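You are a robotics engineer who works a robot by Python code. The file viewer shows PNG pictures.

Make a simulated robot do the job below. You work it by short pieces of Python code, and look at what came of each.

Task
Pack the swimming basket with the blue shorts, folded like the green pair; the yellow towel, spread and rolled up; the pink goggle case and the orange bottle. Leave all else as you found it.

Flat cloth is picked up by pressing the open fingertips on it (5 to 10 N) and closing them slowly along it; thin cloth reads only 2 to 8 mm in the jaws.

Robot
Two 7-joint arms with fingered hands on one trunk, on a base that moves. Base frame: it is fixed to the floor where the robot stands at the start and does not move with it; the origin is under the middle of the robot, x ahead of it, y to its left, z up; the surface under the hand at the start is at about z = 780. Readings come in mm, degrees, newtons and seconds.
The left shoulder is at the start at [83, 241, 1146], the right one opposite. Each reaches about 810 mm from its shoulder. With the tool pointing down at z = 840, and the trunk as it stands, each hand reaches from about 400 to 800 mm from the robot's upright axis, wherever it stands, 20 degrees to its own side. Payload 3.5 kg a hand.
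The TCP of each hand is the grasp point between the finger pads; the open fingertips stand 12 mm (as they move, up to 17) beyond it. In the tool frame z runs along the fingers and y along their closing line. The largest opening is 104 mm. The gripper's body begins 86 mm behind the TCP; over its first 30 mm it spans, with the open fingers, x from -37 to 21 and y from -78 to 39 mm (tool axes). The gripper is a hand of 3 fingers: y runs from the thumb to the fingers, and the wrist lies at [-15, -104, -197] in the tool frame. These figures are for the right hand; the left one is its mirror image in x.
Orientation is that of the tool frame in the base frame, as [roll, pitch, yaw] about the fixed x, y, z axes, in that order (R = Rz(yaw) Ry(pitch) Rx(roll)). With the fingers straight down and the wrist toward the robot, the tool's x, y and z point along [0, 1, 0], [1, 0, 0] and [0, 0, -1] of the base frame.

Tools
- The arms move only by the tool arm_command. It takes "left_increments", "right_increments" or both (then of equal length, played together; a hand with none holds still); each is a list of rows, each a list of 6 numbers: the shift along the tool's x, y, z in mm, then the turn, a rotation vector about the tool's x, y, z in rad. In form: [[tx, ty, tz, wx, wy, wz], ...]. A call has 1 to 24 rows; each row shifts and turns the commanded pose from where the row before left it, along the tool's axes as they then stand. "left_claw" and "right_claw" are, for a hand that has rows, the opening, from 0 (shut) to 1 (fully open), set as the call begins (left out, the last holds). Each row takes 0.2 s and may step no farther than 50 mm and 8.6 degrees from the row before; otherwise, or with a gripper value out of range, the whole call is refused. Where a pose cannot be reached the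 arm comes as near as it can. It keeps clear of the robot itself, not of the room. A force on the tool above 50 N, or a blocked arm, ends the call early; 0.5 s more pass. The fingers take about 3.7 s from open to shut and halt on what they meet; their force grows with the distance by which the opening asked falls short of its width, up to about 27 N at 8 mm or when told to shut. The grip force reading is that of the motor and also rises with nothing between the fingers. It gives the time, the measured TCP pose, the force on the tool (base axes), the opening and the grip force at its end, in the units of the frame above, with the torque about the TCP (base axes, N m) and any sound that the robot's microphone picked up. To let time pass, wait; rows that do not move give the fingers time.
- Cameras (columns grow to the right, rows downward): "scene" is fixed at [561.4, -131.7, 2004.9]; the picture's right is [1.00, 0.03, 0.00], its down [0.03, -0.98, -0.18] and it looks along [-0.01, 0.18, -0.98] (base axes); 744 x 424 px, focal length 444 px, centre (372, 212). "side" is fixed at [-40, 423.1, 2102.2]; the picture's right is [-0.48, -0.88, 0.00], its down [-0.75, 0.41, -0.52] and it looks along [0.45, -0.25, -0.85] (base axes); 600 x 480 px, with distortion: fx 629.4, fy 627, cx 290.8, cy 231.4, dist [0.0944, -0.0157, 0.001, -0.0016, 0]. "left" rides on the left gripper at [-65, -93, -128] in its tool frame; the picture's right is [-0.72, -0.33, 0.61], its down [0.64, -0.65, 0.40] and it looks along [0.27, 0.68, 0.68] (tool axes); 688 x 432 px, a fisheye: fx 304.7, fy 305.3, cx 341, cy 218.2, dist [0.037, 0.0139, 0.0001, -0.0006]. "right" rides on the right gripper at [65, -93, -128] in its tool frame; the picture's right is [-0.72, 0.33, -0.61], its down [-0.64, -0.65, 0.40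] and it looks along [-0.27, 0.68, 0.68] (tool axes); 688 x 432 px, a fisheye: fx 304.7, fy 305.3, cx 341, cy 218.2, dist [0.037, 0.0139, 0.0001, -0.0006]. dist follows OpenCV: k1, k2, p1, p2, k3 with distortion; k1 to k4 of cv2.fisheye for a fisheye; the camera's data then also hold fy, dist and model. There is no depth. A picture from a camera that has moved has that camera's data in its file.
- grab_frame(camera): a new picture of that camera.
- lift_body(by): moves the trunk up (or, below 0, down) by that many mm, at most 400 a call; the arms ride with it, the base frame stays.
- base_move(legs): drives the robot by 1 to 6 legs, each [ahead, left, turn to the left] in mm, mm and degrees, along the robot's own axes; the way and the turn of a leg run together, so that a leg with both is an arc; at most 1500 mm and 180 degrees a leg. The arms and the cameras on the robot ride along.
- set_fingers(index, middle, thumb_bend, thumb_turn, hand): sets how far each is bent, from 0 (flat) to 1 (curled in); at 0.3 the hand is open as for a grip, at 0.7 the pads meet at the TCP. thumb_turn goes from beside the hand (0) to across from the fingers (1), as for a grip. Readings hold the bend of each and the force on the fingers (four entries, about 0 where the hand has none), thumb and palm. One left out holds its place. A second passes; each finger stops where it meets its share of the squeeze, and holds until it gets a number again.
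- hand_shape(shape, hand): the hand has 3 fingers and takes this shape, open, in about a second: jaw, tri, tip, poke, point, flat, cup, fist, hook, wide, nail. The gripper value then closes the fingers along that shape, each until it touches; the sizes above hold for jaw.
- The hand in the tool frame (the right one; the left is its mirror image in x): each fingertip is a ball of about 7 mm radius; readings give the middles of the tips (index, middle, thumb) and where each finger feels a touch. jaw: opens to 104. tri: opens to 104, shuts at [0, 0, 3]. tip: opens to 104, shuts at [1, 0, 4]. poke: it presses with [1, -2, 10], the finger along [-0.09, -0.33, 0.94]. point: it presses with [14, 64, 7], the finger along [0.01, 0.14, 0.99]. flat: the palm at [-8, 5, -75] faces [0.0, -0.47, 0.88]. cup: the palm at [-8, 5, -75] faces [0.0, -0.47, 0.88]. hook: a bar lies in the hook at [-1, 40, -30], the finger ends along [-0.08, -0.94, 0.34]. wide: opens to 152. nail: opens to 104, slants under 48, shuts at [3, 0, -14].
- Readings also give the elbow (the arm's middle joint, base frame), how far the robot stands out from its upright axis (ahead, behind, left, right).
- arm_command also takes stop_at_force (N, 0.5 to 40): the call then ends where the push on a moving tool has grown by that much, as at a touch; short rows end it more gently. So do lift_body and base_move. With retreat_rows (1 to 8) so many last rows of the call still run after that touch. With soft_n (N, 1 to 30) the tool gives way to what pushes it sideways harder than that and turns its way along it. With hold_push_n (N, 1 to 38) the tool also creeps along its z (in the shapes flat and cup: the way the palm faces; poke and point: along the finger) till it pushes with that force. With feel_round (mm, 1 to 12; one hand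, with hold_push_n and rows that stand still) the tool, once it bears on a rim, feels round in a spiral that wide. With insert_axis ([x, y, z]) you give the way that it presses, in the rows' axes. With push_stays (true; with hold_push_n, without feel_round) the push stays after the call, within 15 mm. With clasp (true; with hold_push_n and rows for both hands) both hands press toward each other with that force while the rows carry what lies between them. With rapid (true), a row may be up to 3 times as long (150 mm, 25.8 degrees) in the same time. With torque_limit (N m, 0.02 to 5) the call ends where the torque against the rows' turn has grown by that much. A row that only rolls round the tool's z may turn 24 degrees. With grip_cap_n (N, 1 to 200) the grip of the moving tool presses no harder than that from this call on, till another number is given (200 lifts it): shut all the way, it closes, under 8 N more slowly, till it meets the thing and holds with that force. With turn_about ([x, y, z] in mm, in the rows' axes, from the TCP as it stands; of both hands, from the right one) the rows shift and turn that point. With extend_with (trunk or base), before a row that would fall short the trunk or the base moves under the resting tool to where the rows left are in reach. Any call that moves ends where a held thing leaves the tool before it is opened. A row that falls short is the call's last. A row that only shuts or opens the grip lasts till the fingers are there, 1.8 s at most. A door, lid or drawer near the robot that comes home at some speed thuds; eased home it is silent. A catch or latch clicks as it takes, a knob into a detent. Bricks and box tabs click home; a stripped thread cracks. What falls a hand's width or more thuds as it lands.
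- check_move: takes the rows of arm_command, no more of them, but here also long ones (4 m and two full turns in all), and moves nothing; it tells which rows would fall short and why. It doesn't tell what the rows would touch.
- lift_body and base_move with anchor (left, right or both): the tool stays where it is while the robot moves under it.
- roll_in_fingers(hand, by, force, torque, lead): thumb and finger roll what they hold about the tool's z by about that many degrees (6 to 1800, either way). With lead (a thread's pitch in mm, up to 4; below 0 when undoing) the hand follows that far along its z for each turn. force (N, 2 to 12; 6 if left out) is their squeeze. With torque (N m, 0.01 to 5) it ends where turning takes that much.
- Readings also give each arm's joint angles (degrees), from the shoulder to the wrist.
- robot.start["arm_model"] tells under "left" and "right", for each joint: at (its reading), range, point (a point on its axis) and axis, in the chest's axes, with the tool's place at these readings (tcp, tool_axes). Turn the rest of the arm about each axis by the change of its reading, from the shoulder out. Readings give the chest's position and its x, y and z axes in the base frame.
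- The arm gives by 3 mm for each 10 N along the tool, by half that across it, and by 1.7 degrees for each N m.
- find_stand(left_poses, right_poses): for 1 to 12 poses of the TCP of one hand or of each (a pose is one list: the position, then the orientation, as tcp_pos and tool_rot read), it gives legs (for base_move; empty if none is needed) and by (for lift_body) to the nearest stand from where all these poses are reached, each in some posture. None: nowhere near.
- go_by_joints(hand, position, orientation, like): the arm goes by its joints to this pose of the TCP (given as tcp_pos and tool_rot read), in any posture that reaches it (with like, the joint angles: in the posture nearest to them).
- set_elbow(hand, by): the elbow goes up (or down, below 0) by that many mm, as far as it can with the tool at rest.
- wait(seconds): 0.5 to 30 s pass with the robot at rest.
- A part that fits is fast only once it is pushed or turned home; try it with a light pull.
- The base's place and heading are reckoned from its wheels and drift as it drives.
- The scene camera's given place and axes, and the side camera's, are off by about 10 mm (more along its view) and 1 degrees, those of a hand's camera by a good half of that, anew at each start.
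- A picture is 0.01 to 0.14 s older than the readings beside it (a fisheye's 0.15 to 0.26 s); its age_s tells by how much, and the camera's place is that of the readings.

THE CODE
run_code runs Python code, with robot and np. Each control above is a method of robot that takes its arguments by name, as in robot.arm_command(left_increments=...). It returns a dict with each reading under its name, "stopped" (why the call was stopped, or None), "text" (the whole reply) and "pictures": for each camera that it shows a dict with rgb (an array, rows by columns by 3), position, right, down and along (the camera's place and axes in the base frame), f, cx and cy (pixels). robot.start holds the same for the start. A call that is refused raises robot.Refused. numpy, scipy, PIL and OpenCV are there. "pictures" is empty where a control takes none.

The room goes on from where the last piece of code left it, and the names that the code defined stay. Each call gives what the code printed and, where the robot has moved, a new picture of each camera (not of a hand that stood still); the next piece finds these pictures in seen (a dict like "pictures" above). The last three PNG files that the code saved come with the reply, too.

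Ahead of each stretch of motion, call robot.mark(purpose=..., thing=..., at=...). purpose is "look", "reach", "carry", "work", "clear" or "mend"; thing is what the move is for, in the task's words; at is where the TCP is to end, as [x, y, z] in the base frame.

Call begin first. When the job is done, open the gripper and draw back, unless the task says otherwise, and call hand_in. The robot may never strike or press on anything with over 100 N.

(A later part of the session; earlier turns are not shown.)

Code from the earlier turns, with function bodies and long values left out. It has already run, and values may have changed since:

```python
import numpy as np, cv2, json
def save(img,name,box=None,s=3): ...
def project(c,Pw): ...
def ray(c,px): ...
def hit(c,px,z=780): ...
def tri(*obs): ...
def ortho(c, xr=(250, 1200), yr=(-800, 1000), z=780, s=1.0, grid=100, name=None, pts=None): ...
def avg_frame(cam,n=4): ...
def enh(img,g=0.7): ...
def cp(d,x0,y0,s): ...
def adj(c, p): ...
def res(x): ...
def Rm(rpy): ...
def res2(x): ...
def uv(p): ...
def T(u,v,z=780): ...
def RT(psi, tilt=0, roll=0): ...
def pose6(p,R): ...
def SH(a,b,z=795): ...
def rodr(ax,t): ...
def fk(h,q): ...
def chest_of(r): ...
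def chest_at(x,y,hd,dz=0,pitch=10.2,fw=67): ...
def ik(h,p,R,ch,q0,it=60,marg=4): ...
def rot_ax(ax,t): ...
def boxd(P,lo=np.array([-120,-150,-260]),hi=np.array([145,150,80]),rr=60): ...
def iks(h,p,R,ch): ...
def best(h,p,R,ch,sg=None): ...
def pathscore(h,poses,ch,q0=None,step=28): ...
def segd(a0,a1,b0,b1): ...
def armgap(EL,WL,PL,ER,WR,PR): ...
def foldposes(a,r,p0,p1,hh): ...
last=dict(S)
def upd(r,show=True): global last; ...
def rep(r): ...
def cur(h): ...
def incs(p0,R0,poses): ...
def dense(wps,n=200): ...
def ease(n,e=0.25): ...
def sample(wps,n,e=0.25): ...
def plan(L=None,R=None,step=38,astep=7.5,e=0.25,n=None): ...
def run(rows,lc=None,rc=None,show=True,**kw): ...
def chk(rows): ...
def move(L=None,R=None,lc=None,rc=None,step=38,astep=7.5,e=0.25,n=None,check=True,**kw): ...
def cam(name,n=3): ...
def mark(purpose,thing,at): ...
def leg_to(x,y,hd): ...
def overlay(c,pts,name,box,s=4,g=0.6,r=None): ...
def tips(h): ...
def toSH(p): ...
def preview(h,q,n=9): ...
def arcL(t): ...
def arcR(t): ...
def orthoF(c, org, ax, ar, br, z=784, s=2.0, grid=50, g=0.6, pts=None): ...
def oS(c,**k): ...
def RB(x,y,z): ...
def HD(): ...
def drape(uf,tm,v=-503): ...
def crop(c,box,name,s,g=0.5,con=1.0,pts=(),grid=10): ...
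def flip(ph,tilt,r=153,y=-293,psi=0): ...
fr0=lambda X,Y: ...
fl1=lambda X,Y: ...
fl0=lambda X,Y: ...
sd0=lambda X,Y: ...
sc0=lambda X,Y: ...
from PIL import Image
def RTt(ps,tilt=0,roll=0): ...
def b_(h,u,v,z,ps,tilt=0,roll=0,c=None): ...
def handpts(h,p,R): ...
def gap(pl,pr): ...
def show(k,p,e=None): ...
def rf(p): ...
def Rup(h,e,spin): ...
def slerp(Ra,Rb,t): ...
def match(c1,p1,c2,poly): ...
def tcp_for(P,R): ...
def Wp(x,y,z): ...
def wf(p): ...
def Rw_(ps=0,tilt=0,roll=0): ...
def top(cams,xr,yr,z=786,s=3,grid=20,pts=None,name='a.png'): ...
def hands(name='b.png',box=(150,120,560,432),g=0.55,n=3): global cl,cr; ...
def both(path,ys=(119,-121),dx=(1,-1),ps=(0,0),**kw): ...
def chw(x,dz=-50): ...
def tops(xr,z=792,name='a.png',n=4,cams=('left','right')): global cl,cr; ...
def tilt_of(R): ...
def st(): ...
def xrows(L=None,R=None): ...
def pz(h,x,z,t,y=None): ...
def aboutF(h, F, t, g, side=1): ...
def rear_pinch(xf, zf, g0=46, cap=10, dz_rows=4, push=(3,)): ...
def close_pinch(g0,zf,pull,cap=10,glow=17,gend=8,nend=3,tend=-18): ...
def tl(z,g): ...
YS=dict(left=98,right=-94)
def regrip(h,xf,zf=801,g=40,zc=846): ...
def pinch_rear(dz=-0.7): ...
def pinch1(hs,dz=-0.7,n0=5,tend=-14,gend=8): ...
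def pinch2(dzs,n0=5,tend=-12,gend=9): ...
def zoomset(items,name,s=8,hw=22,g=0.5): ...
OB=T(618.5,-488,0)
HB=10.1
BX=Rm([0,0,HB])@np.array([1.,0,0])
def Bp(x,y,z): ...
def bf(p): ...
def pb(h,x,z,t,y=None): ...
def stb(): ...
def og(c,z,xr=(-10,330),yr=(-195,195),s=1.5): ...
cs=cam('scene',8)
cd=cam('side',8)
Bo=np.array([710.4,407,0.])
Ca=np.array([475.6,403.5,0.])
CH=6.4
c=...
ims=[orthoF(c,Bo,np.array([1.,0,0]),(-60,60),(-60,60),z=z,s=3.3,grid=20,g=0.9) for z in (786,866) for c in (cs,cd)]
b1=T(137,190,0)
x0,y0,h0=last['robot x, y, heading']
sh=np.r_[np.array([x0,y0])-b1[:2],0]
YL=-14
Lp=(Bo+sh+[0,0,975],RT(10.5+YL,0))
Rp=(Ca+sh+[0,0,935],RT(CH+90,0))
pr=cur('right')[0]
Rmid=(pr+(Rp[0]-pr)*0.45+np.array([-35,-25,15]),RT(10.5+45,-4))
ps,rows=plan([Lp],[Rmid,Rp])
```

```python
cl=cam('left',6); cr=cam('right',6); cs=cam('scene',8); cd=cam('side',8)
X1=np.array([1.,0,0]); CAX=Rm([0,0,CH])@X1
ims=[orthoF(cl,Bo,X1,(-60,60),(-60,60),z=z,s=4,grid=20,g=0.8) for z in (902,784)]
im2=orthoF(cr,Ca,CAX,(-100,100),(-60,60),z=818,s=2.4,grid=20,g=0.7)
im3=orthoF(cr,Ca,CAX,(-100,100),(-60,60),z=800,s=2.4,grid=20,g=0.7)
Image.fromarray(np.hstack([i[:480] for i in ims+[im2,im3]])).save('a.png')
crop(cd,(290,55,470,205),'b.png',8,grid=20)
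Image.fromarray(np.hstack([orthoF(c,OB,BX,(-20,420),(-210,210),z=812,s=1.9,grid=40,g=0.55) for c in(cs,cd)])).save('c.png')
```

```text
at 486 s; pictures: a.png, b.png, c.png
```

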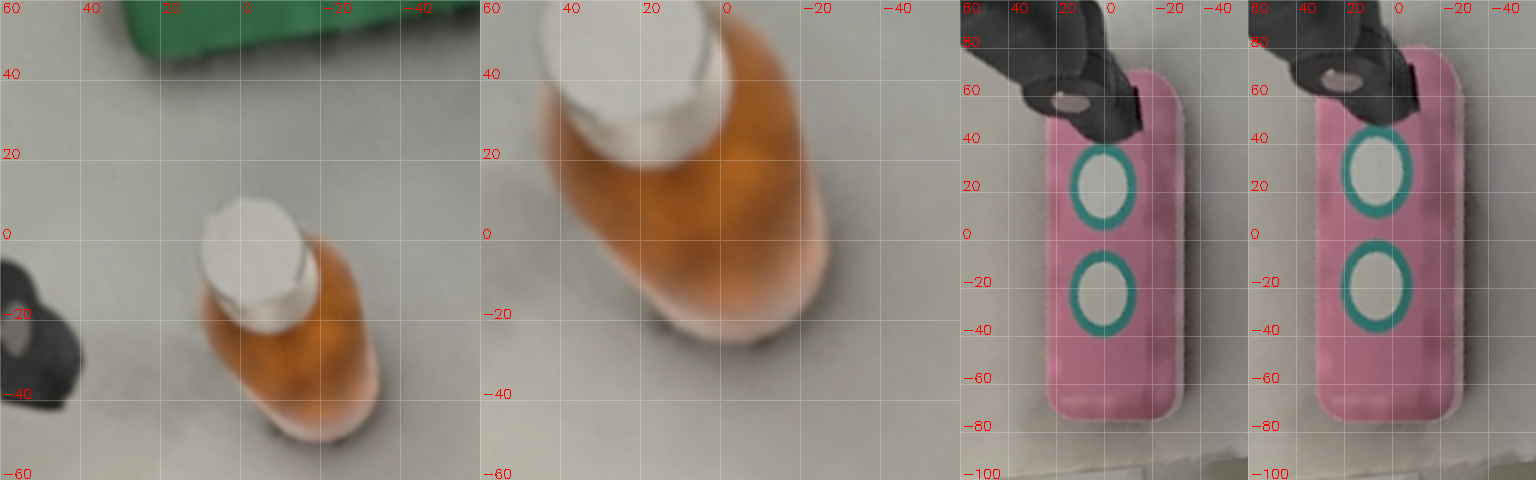

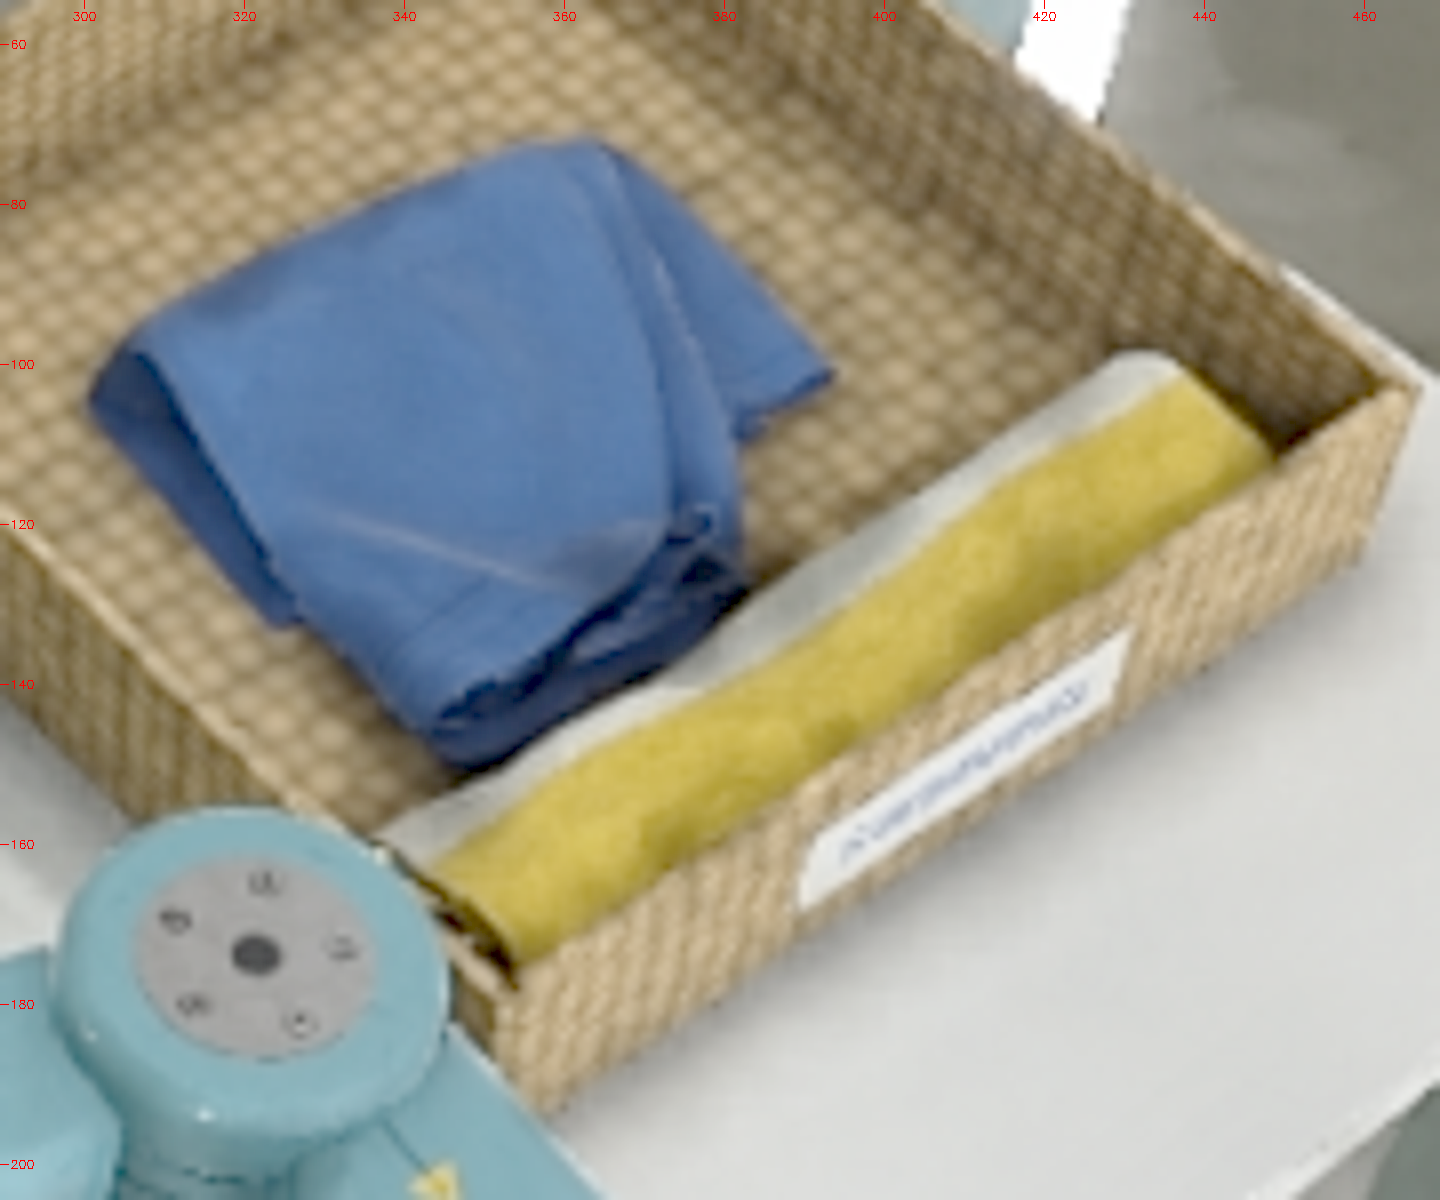

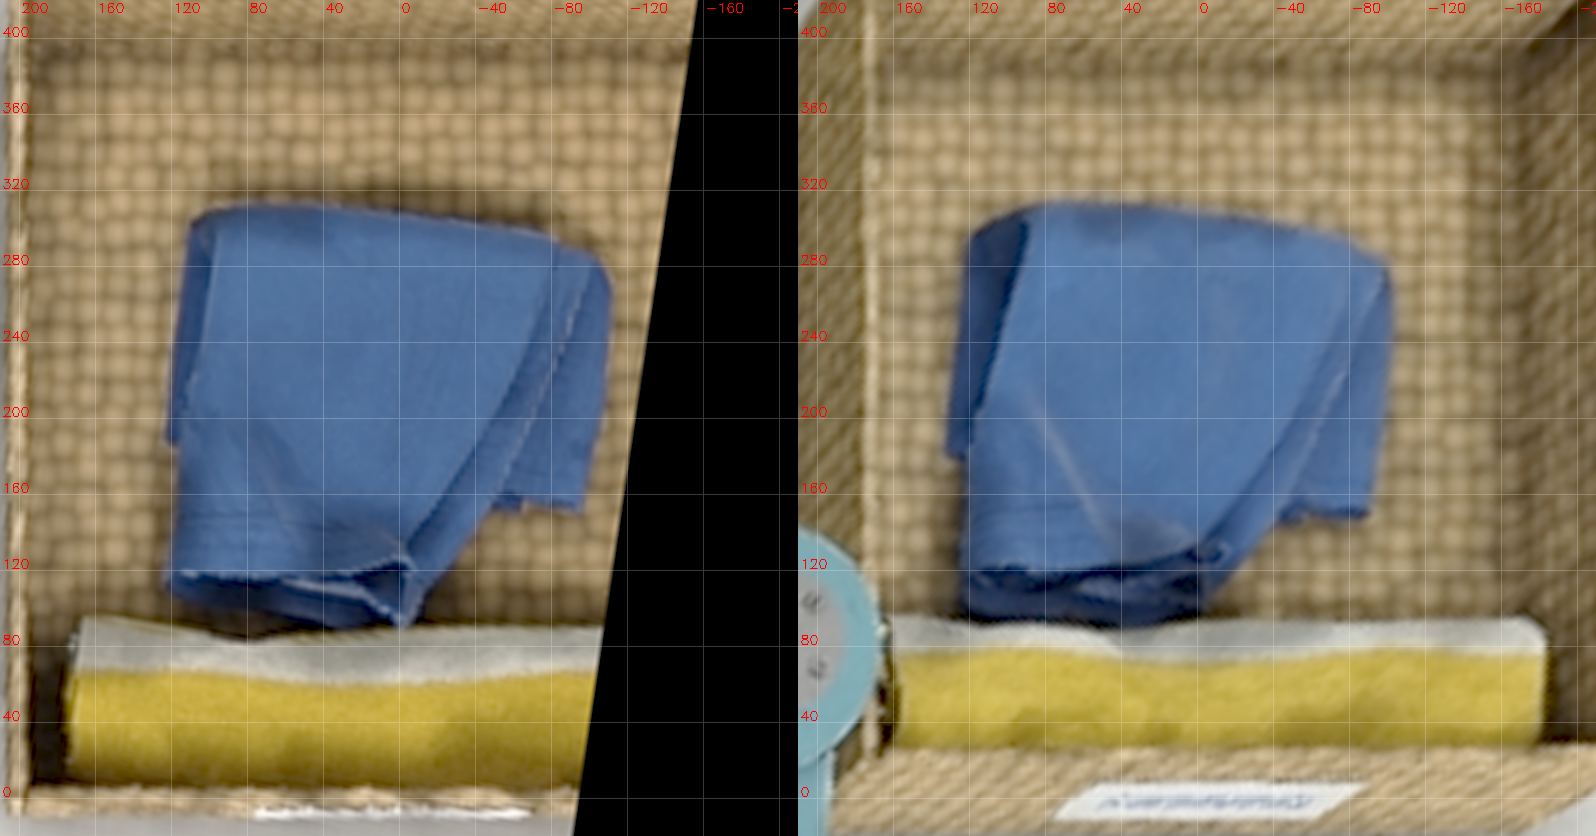

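```python
Bo2=np.array([708.4,404.0,0]); RL=RT(10.5+YL,0); RR=RT(CH+90,0)
pL=Bo2-RL@np.array([1.5,0,0]); pR=Ca-RR@np.array([-1.5,0,0])
mark('reach','orange bottle and pink goggle case',pL+[0,0,853])
ps,rows=plan([(pL+[0,0,925],RL),(pL+[0,0,853],RL)],[(pR+[0,0,880],RR),(pR+[0,0,806],RR)],n=10)
print(min(gap(a,b) for a,b in zip(ps['left'],ps['right'])))
if chk(rows):
    r=run(rows,show=False); print(r['stopped'],last['left_ft_force'],last['right_ft_force'],last['left_elbow'],last['right_elbow'])
    f0={h:np.array(last[h+'_ft_force']) for h in YS}
    if not r['stopped'] and max(np.linalg.norm(f) for f in f0.values())<4:
        z=[[0]*6]*8
        r=upd(robot.arm_command(left_increments=z,right_increments=z,left_claw=0,right_claw=0,grip_cap_n=8),False)
        for h in YS: print(h,cur(h)[0],last[h+'_opening'],last[h+'_finger_force'],last[h+'_finger forces'],last[h+'_ft_force'])
```

```text
40.49292793149692
every row is in reach
None [-0.6, -0.3, 0.2] [-0.1, 0.7, 0.7] [416.0, 622.0, 1109.0] [532.0, 27.0, 1046.0]
left [707.8 403.3 853.2] 40.3 8.6 [4.4, 2.6, 0.0, 0.0, 7.8, 0.0] [-0.9, -0.4, 0.2]
right [473.7 404.2 806.1] 49.1 8.0 [4.8, 2.9, 0.0, 0.0, 7.7, 0.0] [-0.5, 0.7, 0.8]
at 493 s; pictures: scene, right, left, side
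```

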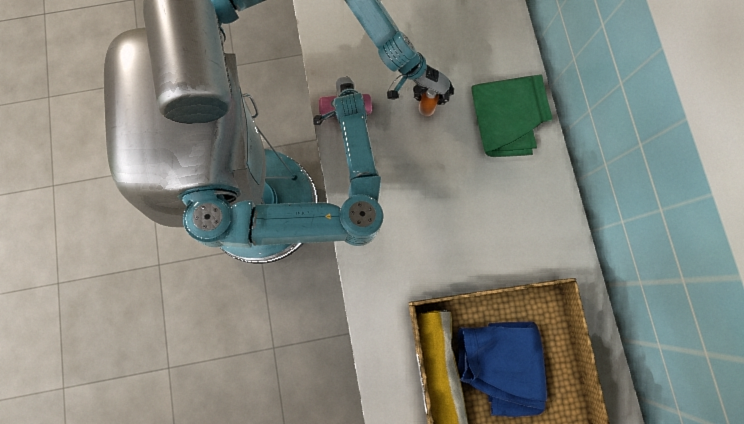

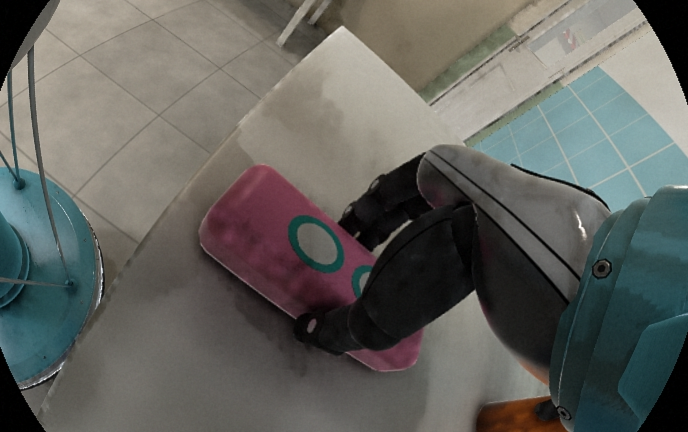

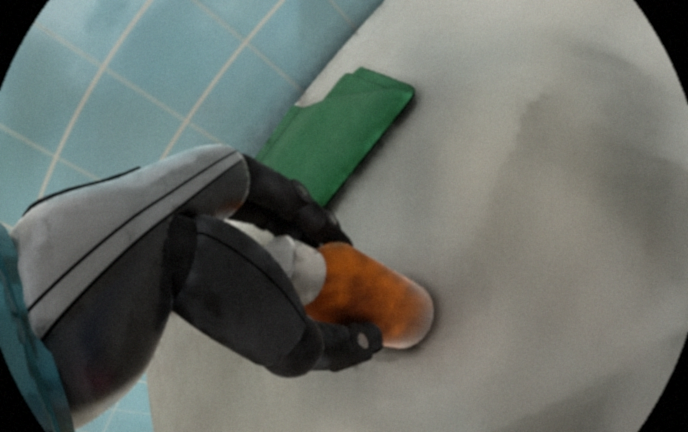

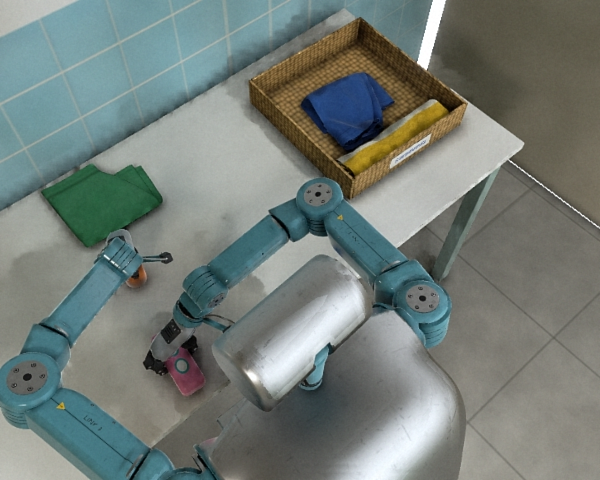

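```python
x0,y0,h0=last['robot x, y, heading']; Rb=Rm([0,0,h0]); base=np.array([x0,y0,0])
rp=lambda a,l,z: base+Rb@np.array([a,l,z])
pl,Rl_=cur('left'); pr,Rr_=cur('right')
L=[(pl+[0,0,50],Rl_),(rp(612,152,975),RT(h0-10,0))]
R=[(pr+[0,0,55],Rr_),(rp(480,-40,925),RT(h0+42,0)),(rp(600,-110,935),RT(h0,0))]
ps,rows=plan(L,R,step=30,astep=6)
print(len(rows['left']),min(gap(a,b) for a,b in zip(ps['left'],ps['right'])))
mark('carry','pink goggle case and orange bottle',Bp(98,-112,811))
if chk(rows):
    r=run(rows,show=False); print(r['stopped'])
    for h in YS: print(h,last[h+'_opening'],last[h+'_finger_force'],last[h+'_ft_force'],last[h+'_elbow'])
    if not r['stopped'] and min(last['left_opening'],last['right_opening'])>35:
        b=Bp(-482,0,0); leg=leg_to(b[0],b[1],HB); print(leg)
        r=upd(robot.base_move(legs=[leg]),False); print(r['stopped'],last['robot x, y, heading']); stb()
```

```text
22 13.400648127792053
every row is in reach
None
left 40.1 8.0 [-0.7, -0.3, -1.8] [356.0, 689.0, 1168.0]
right 49.1 7.8 [-0.6, -0.3, 0.0] [523.0, -76.0, 1129.0]
[23.12581011950814, -671.6709044525351, -0.09999999999999964]
None [233.7, -433.4, 10.6]
left tcp [132.8 156.2 974.5] tilt 0.1 open 41.0 F [-1.0, 0.4, -1.3] | idx [157.5 146.  971.1] mid [160.6 162.  970.6] th [102.7 161.  972.1] | elbow [-139.3  409.4 1168. ]
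right tcp [ 123.7 -105.3  935.9] tilt -0.1 open 49.1 F [-0.5, -0.1, -0.9] | idx [153.1 -98.5 931.9] mid [ 153.2 -116.3  931.2] th [  86.2 -106.2  933. ] | elbow [-104.9 -372.7 1129. ]
at 501 s; pictures: scene, right, left, side
```

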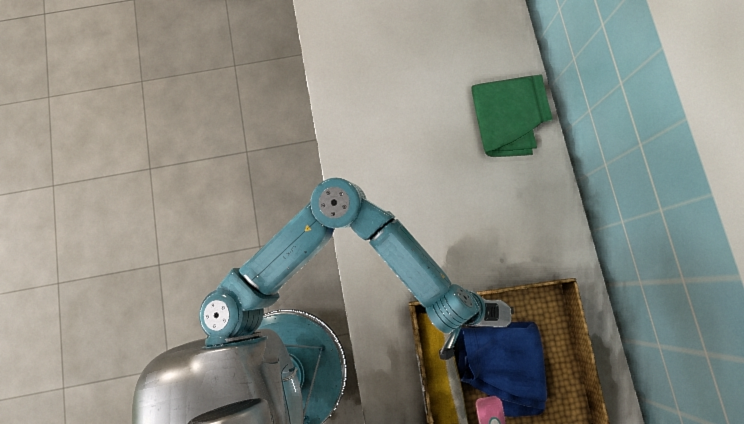

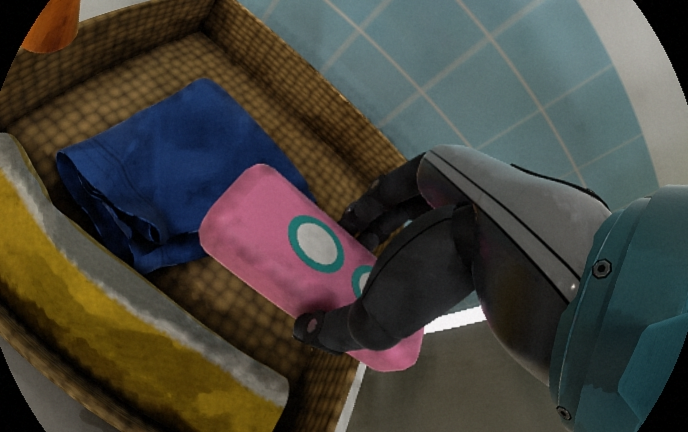

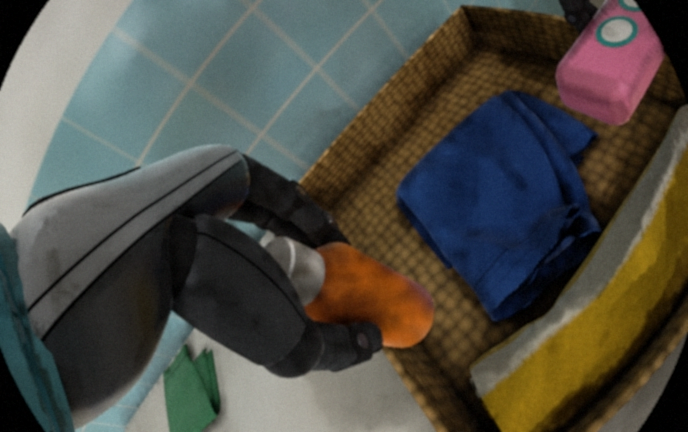

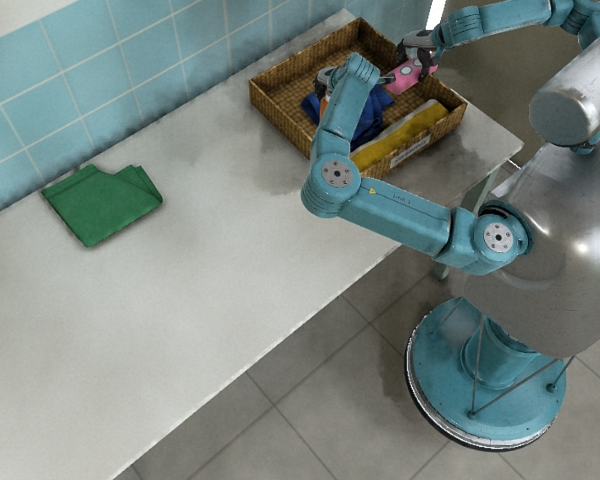

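```python
cl=cam('left',6); cr=cam('right',6); cs=cam('scene',6)
Image.fromarray(np.hstack([orthoF(c,OB,BX,(-20,260),(-220,220),z=795,s=1.9,grid=20,g=0.5) for c in(cl,cr)])).save('a.png')
Image.fromarray(np.hstack([orthoF(cl,OB,BX,(-20,260),(60,260),z=862,s=2.6,grid=20,g=0.5),orthoF(cr,OB,BX,(-20,260),(-260,-60),z=862,s=2.6,grid=20,g=0.5),orthoF(cr,OB,BX,(-20,260),(-220,0),z=cur('right')[0][2]+12,s=2.6,grid=20,g=0.5)])).save('b.png')
```

```text
at 501 s; pictures: a.png, b.png
```

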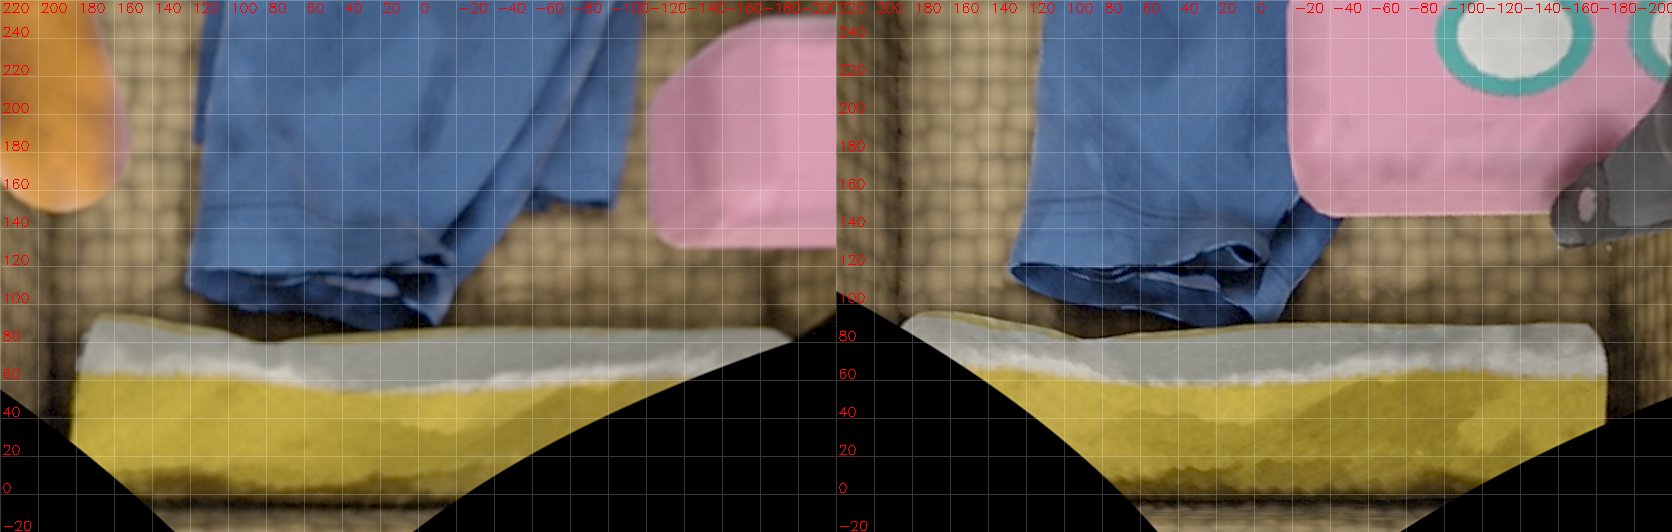

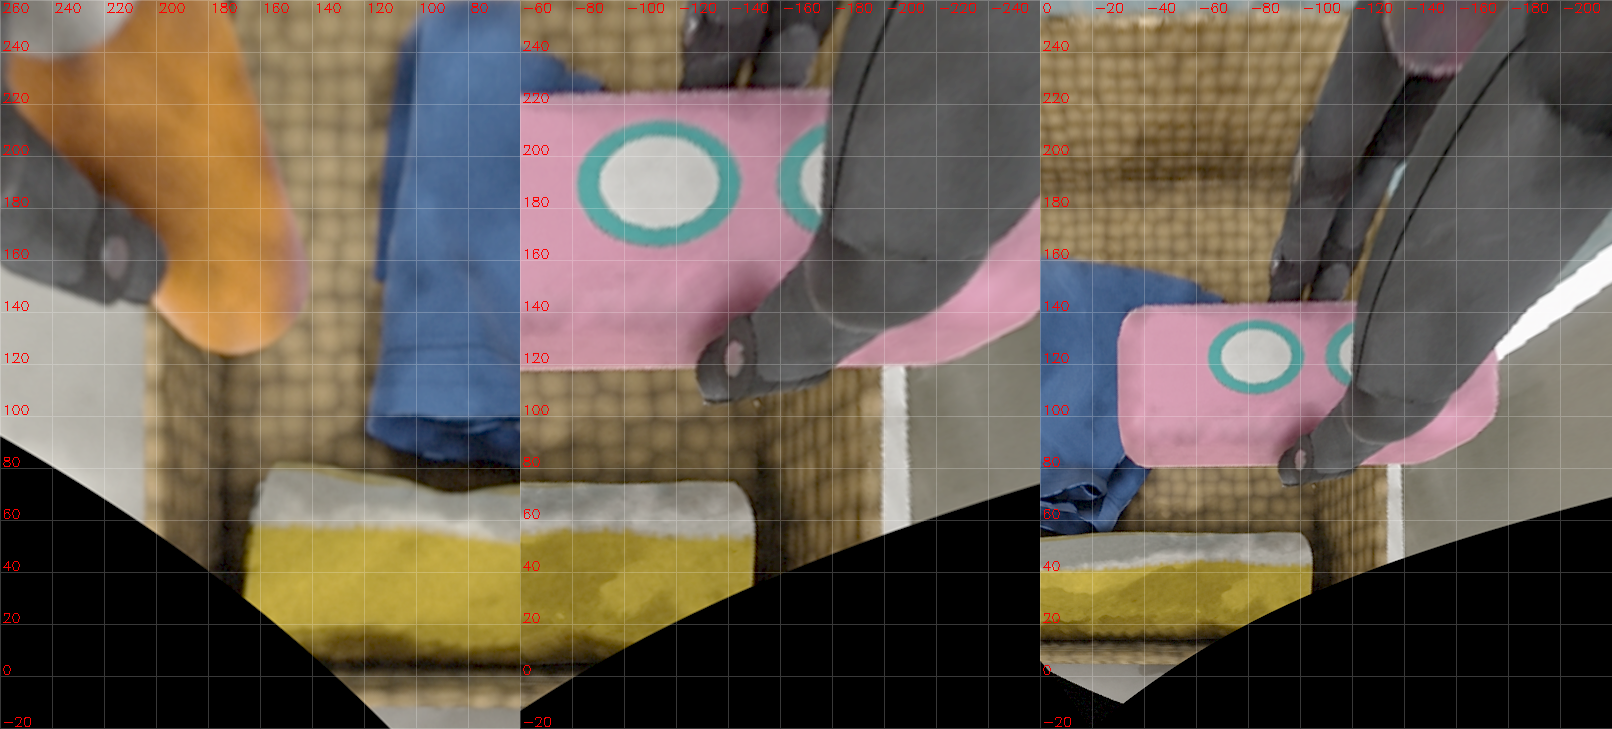

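```python
RC=RT(HB,0); yc=-108.5
mark('carry','pink goggle case',Bp(100,yc,812))
r=move(R=[(Bp(127,yc,880),RC),(Bp(126,yc,838),RC),(Bp(112,yc,821),RC),(Bp(100,yc,817),RC)],n=14,show=False)
if r:
    print(r['stopped'],last['right_ft_force'])
    rows=xrows(R=[(Bp(100,yc,817-2*i),RC) for i in range(1,6)])
    r=run(rows,show=False,stop_at_force=3); print(r['stopped']); stb()
    cl=cam('left',4); cr=cam('right',4)
    Image.fromarray(np.hstack([orthoF(c,OB,BX,(-20,260),(-220,220),z=812,s=1.9,grid=20,g=0.5) for c in(cl,cr)])).save('a.png')
    hands('b.png',box=(0,0,560,432),g=0.45)
```

```text
every row is in reach
None [1.5, 0.1, 2.3]
stopped in row 4 (right hand): the force on the tool changed by as much as was asked; the commanded pose now lies on the row's line, as far along as the tool got
left tcp [132.7 155.1 974.5] tilt 0.1 open 40.5 F [-1.0, 0.3, -1.3] | idx [156.2 144.6 971.1] mid [160.5 160.9 970.6] th [103.3 160.5 971.7] | elbow [-139.3  409.4 1168. ]
right tcp [  99.7 -108.6  815. ] tilt 0.0 open 48.6 F [0.3, -0.5, 2.6] | idx [ 129.2 -102.1  811.1] mid [ 129.2 -119.9  810.2] th [  63.5 -108.9  812. ] | elbow [-108.3 -380.2 1064. ]
at 506 s; pictures: scene, right, side, a.png, b.png
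```

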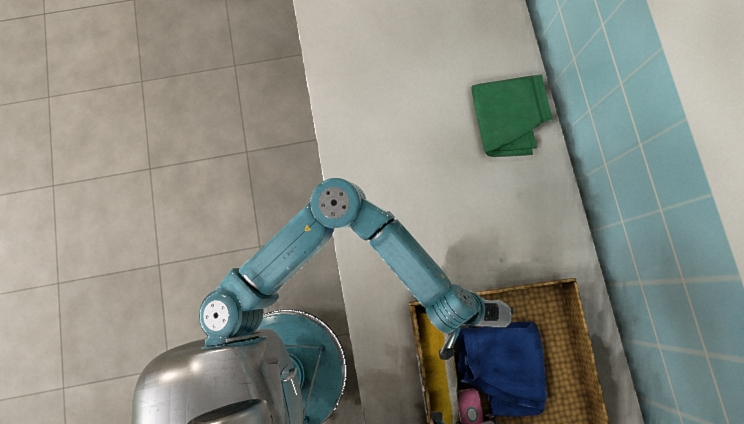

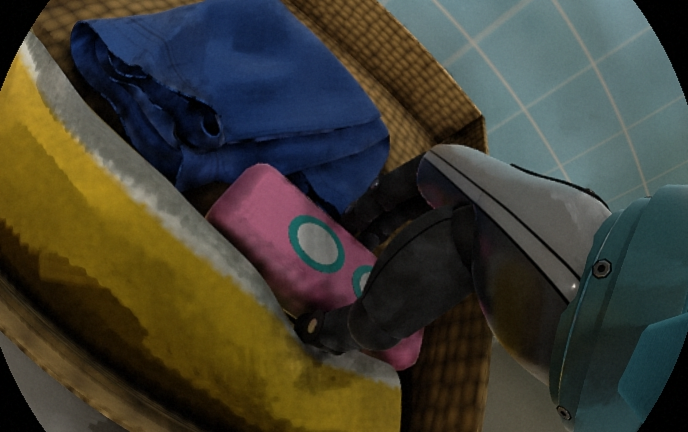

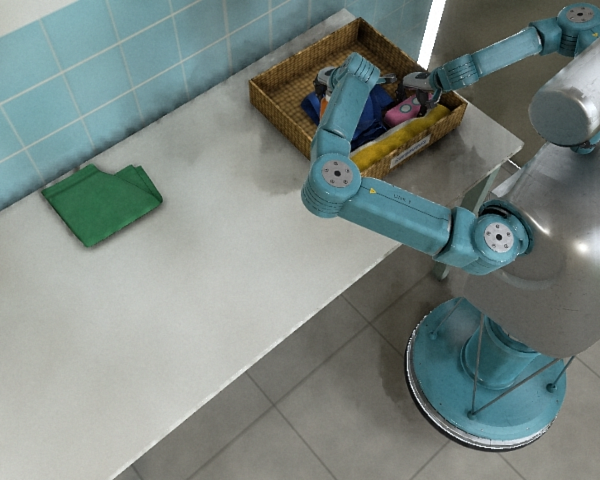

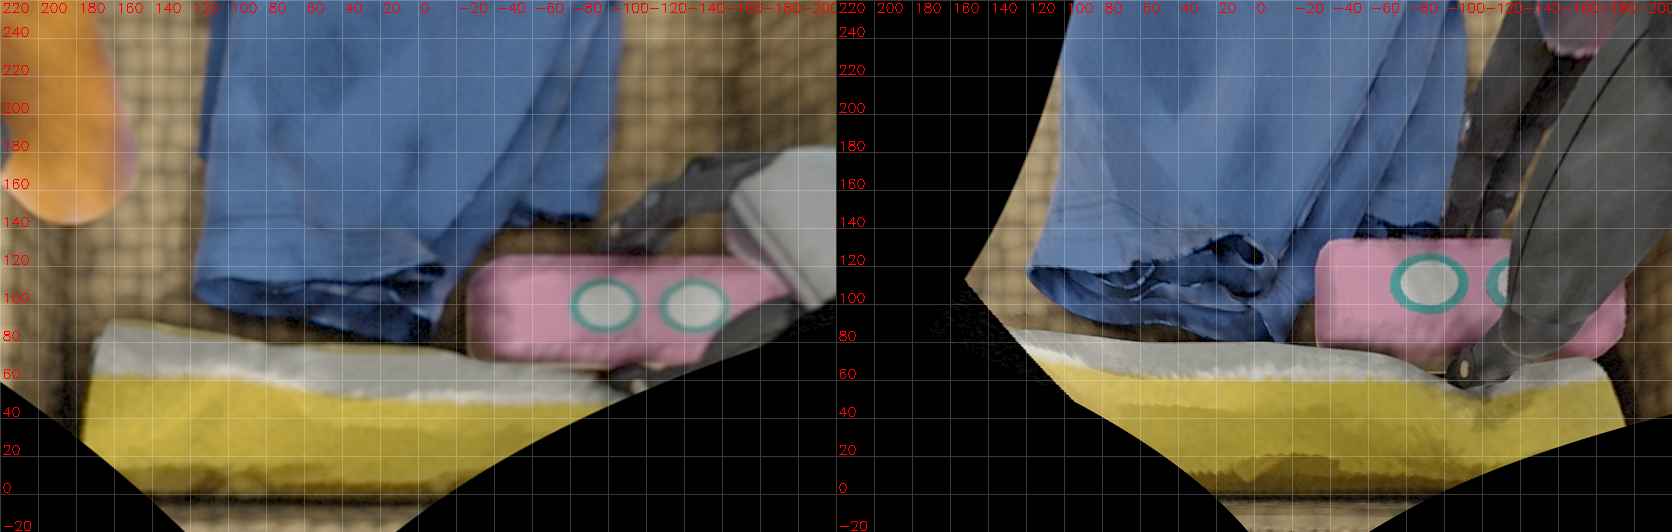

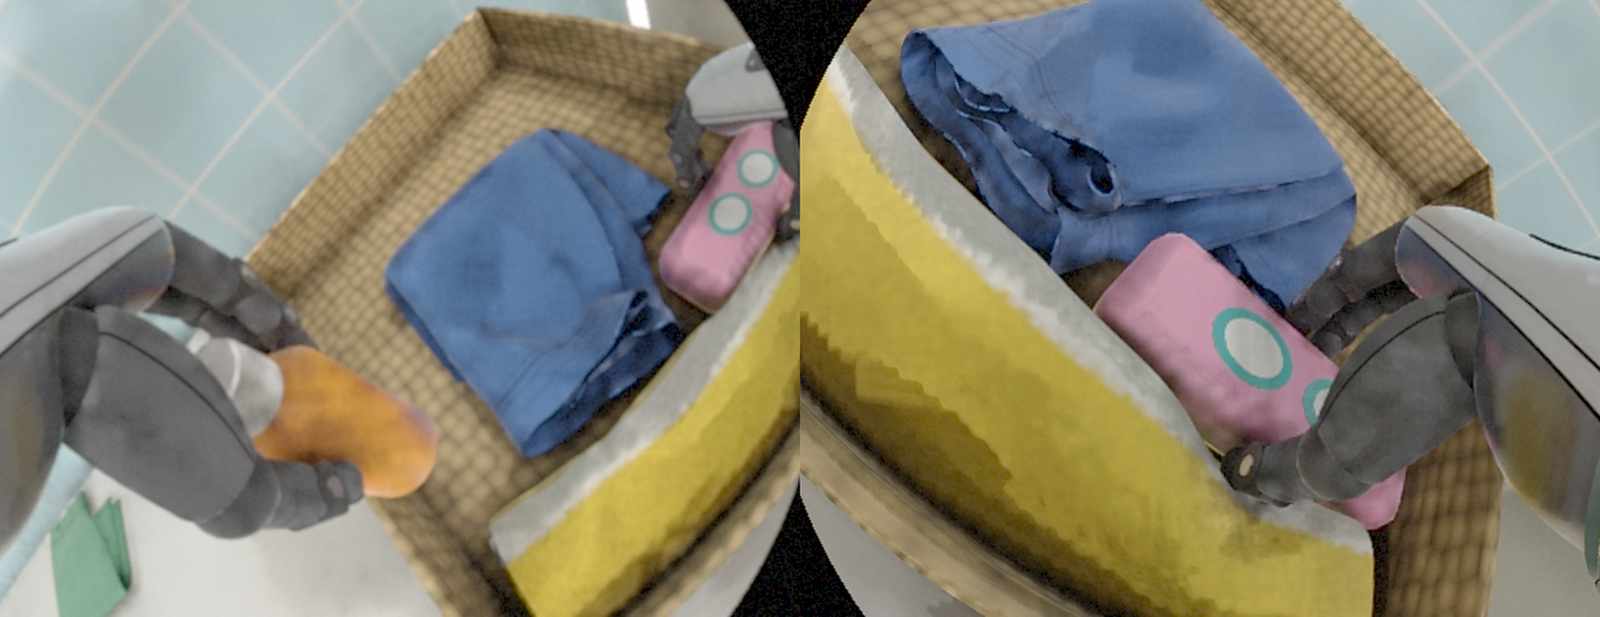

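```python
mark('clear','pink goggle case',Bp(95,-135,985))
r=run(xrows(R=[cur('right')]*4),rc=59/104,show=False); print(r['stopped'],last['right_opening'],last['right_ft_force'])
r=move(R=[(Bp(101,yc,835),RC),(Bp(103,yc,880),RC),(Bp(100,-130,975),RC)],n=12,show=False)
print(r['stopped']); stb()
cl=cam('left',4); cr=cam('right',4)
Image.fromarray(np.hstack([orthoF(c,OB,BX,(-20,260),(-220,220),z=815,s=1.9,grid=20,g=0.5) for c in(cl,cr)])).save('a.png')
```

```text
None 59.8 [0.4, 0.4, 1.6]
every row is in reach
None
left tcp [132.9 155.1 974.6] tilt 0.1 open 40.5 F [-1.1, 0.4, -1.2] | idx [156.4 144.5 971.2] mid [160.7 160.9 970.7] th [103.5 160.5 971.8] | elbow [-139.3  409.4 1169. ]
right tcp [  98.5 -129.8  974.7] tilt 0.2 open 60.2 F [0.1, -0.2, 0.0] | idx [ 135.7 -123.6  971. ] mid [ 135.9 -141.4  970.2] th [  61.2 -129.5  971.5] | elbow [-120.7 -398.4 1142. ]
at 510 s; pictures: scene, right, side, a.png
```

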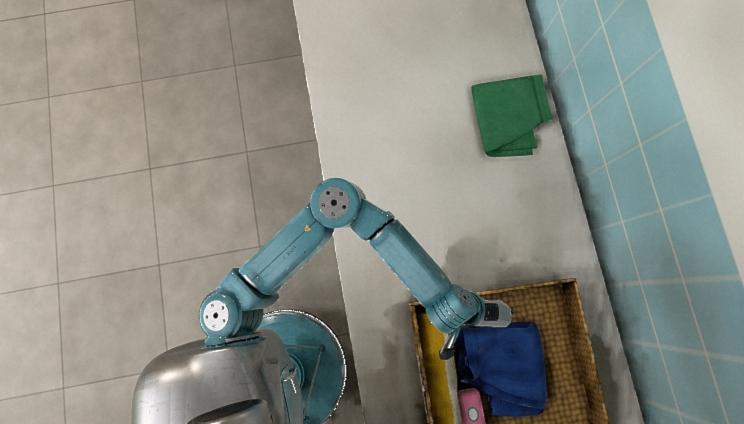

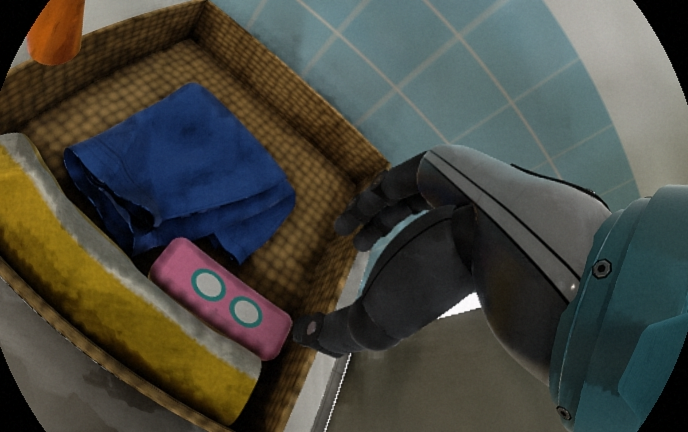

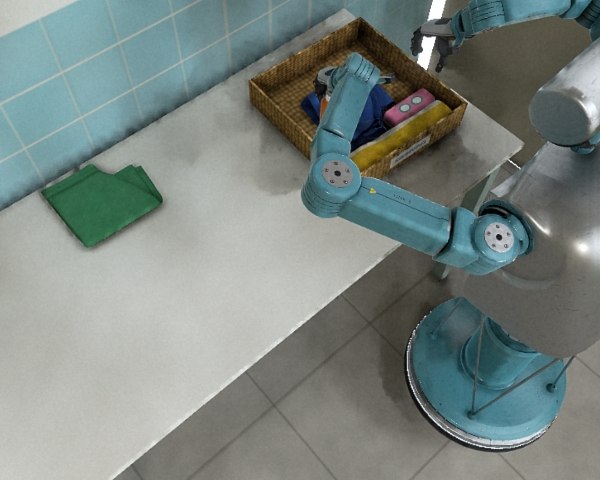

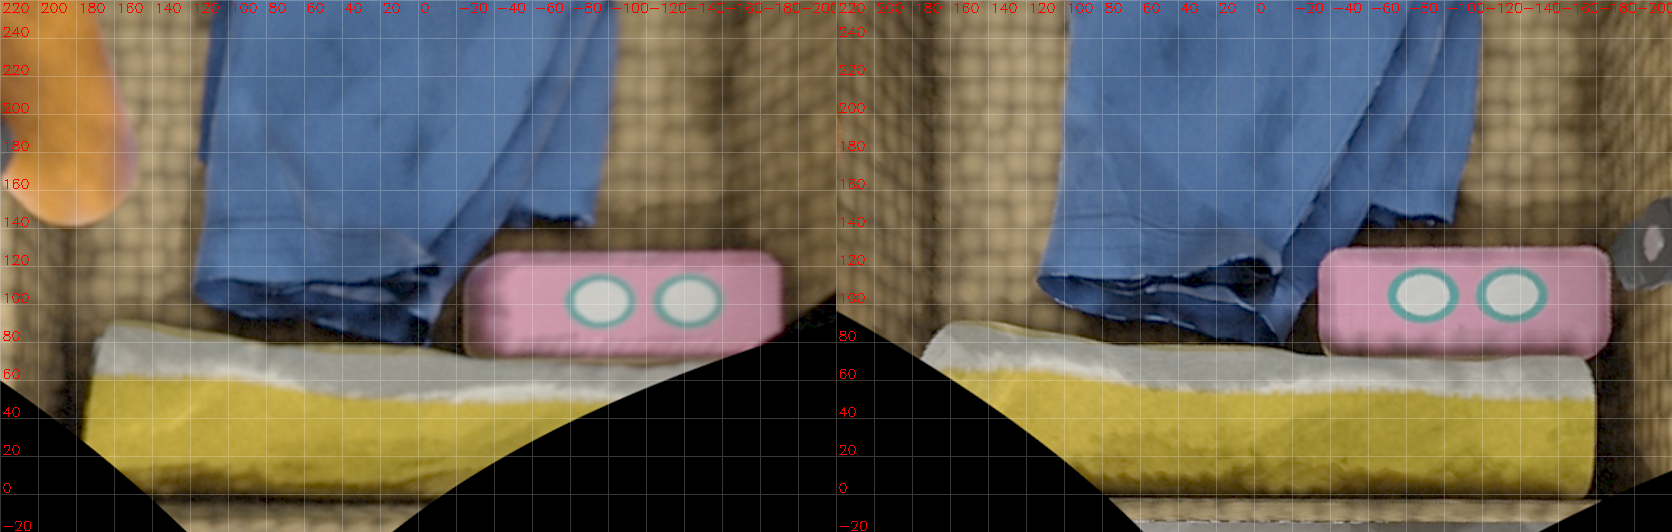

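```python
RLb=cur('left')[1]; yb=149.5
mark('carry','orange bottle',Bp(97,yb,862))
r=move(L=[(Bp(126,yb,915),RLb),(Bp(121,yb,874),RLb),(Bp(108,yb,867),RLb),(Bp(97,yb,866),RLb)],n=14,show=False)
if r:
    print(r['stopped'],last['left_ft_force'])
    rows=xrows(L=[(Bp(97,yb,866-2*i),RLb) for i in range(1,6)])
    r=run(rows,show=False,stop_at_force=3.5); print(r['stopped']); stb(); print(last['left_finger forces'],last['left_moment'])
    cl=cam('left',4); cr=cam('right',4)
    Image.fromarray(np.hstack([orthoF(c,OB,BX,(-20,260),(-220,220),z=800,s=1.9,grid=20,g=0.5) for c in(cl,cr)])).save('a.png')
    Image.fromarray(np.hstack([enh(cl['rgb'],0.5)[130:432,200:600],enh(cr['rgb'],0.5)[0:302,0:400]])).resize((1600,604),Image.LANCZOS).save('b.png')
```

```text
every row is in reach
None [0.2, 0.5, -1.9]
stopped in row 5 (left hand): the force on the tool changed by as much as was asked; the commanded pose now lies on the row's line, as far along as the tool got
left tcp [ 97.6 149.8 861. ] tilt 0.1 open 40.6 F [0.2, 0.5, 0.4] | idx [121.2 139.2 857.6] mid [125.4 155.6 857.1] th [ 68.2 155.2 858.2] | elbow [-138.4  420.4 1117. ]
right tcp [  98.5 -129.7  974.6] tilt 0.2 open 60.2 F [-0.6, -0.5, 0.0] | idx [ 135.8 -123.5  970.9] mid [ 135.9 -141.3  970.1] th [  61.2 -129.4  971.4] | elbow [-120.7 -398.4 1142. ]
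[5.1, 3.5, 0.1, 0.1, 7.7, 0.1] [0.0, -0.05, 0.01]
at 515 s; pictures: scene, left, side, a.png, b.png
```

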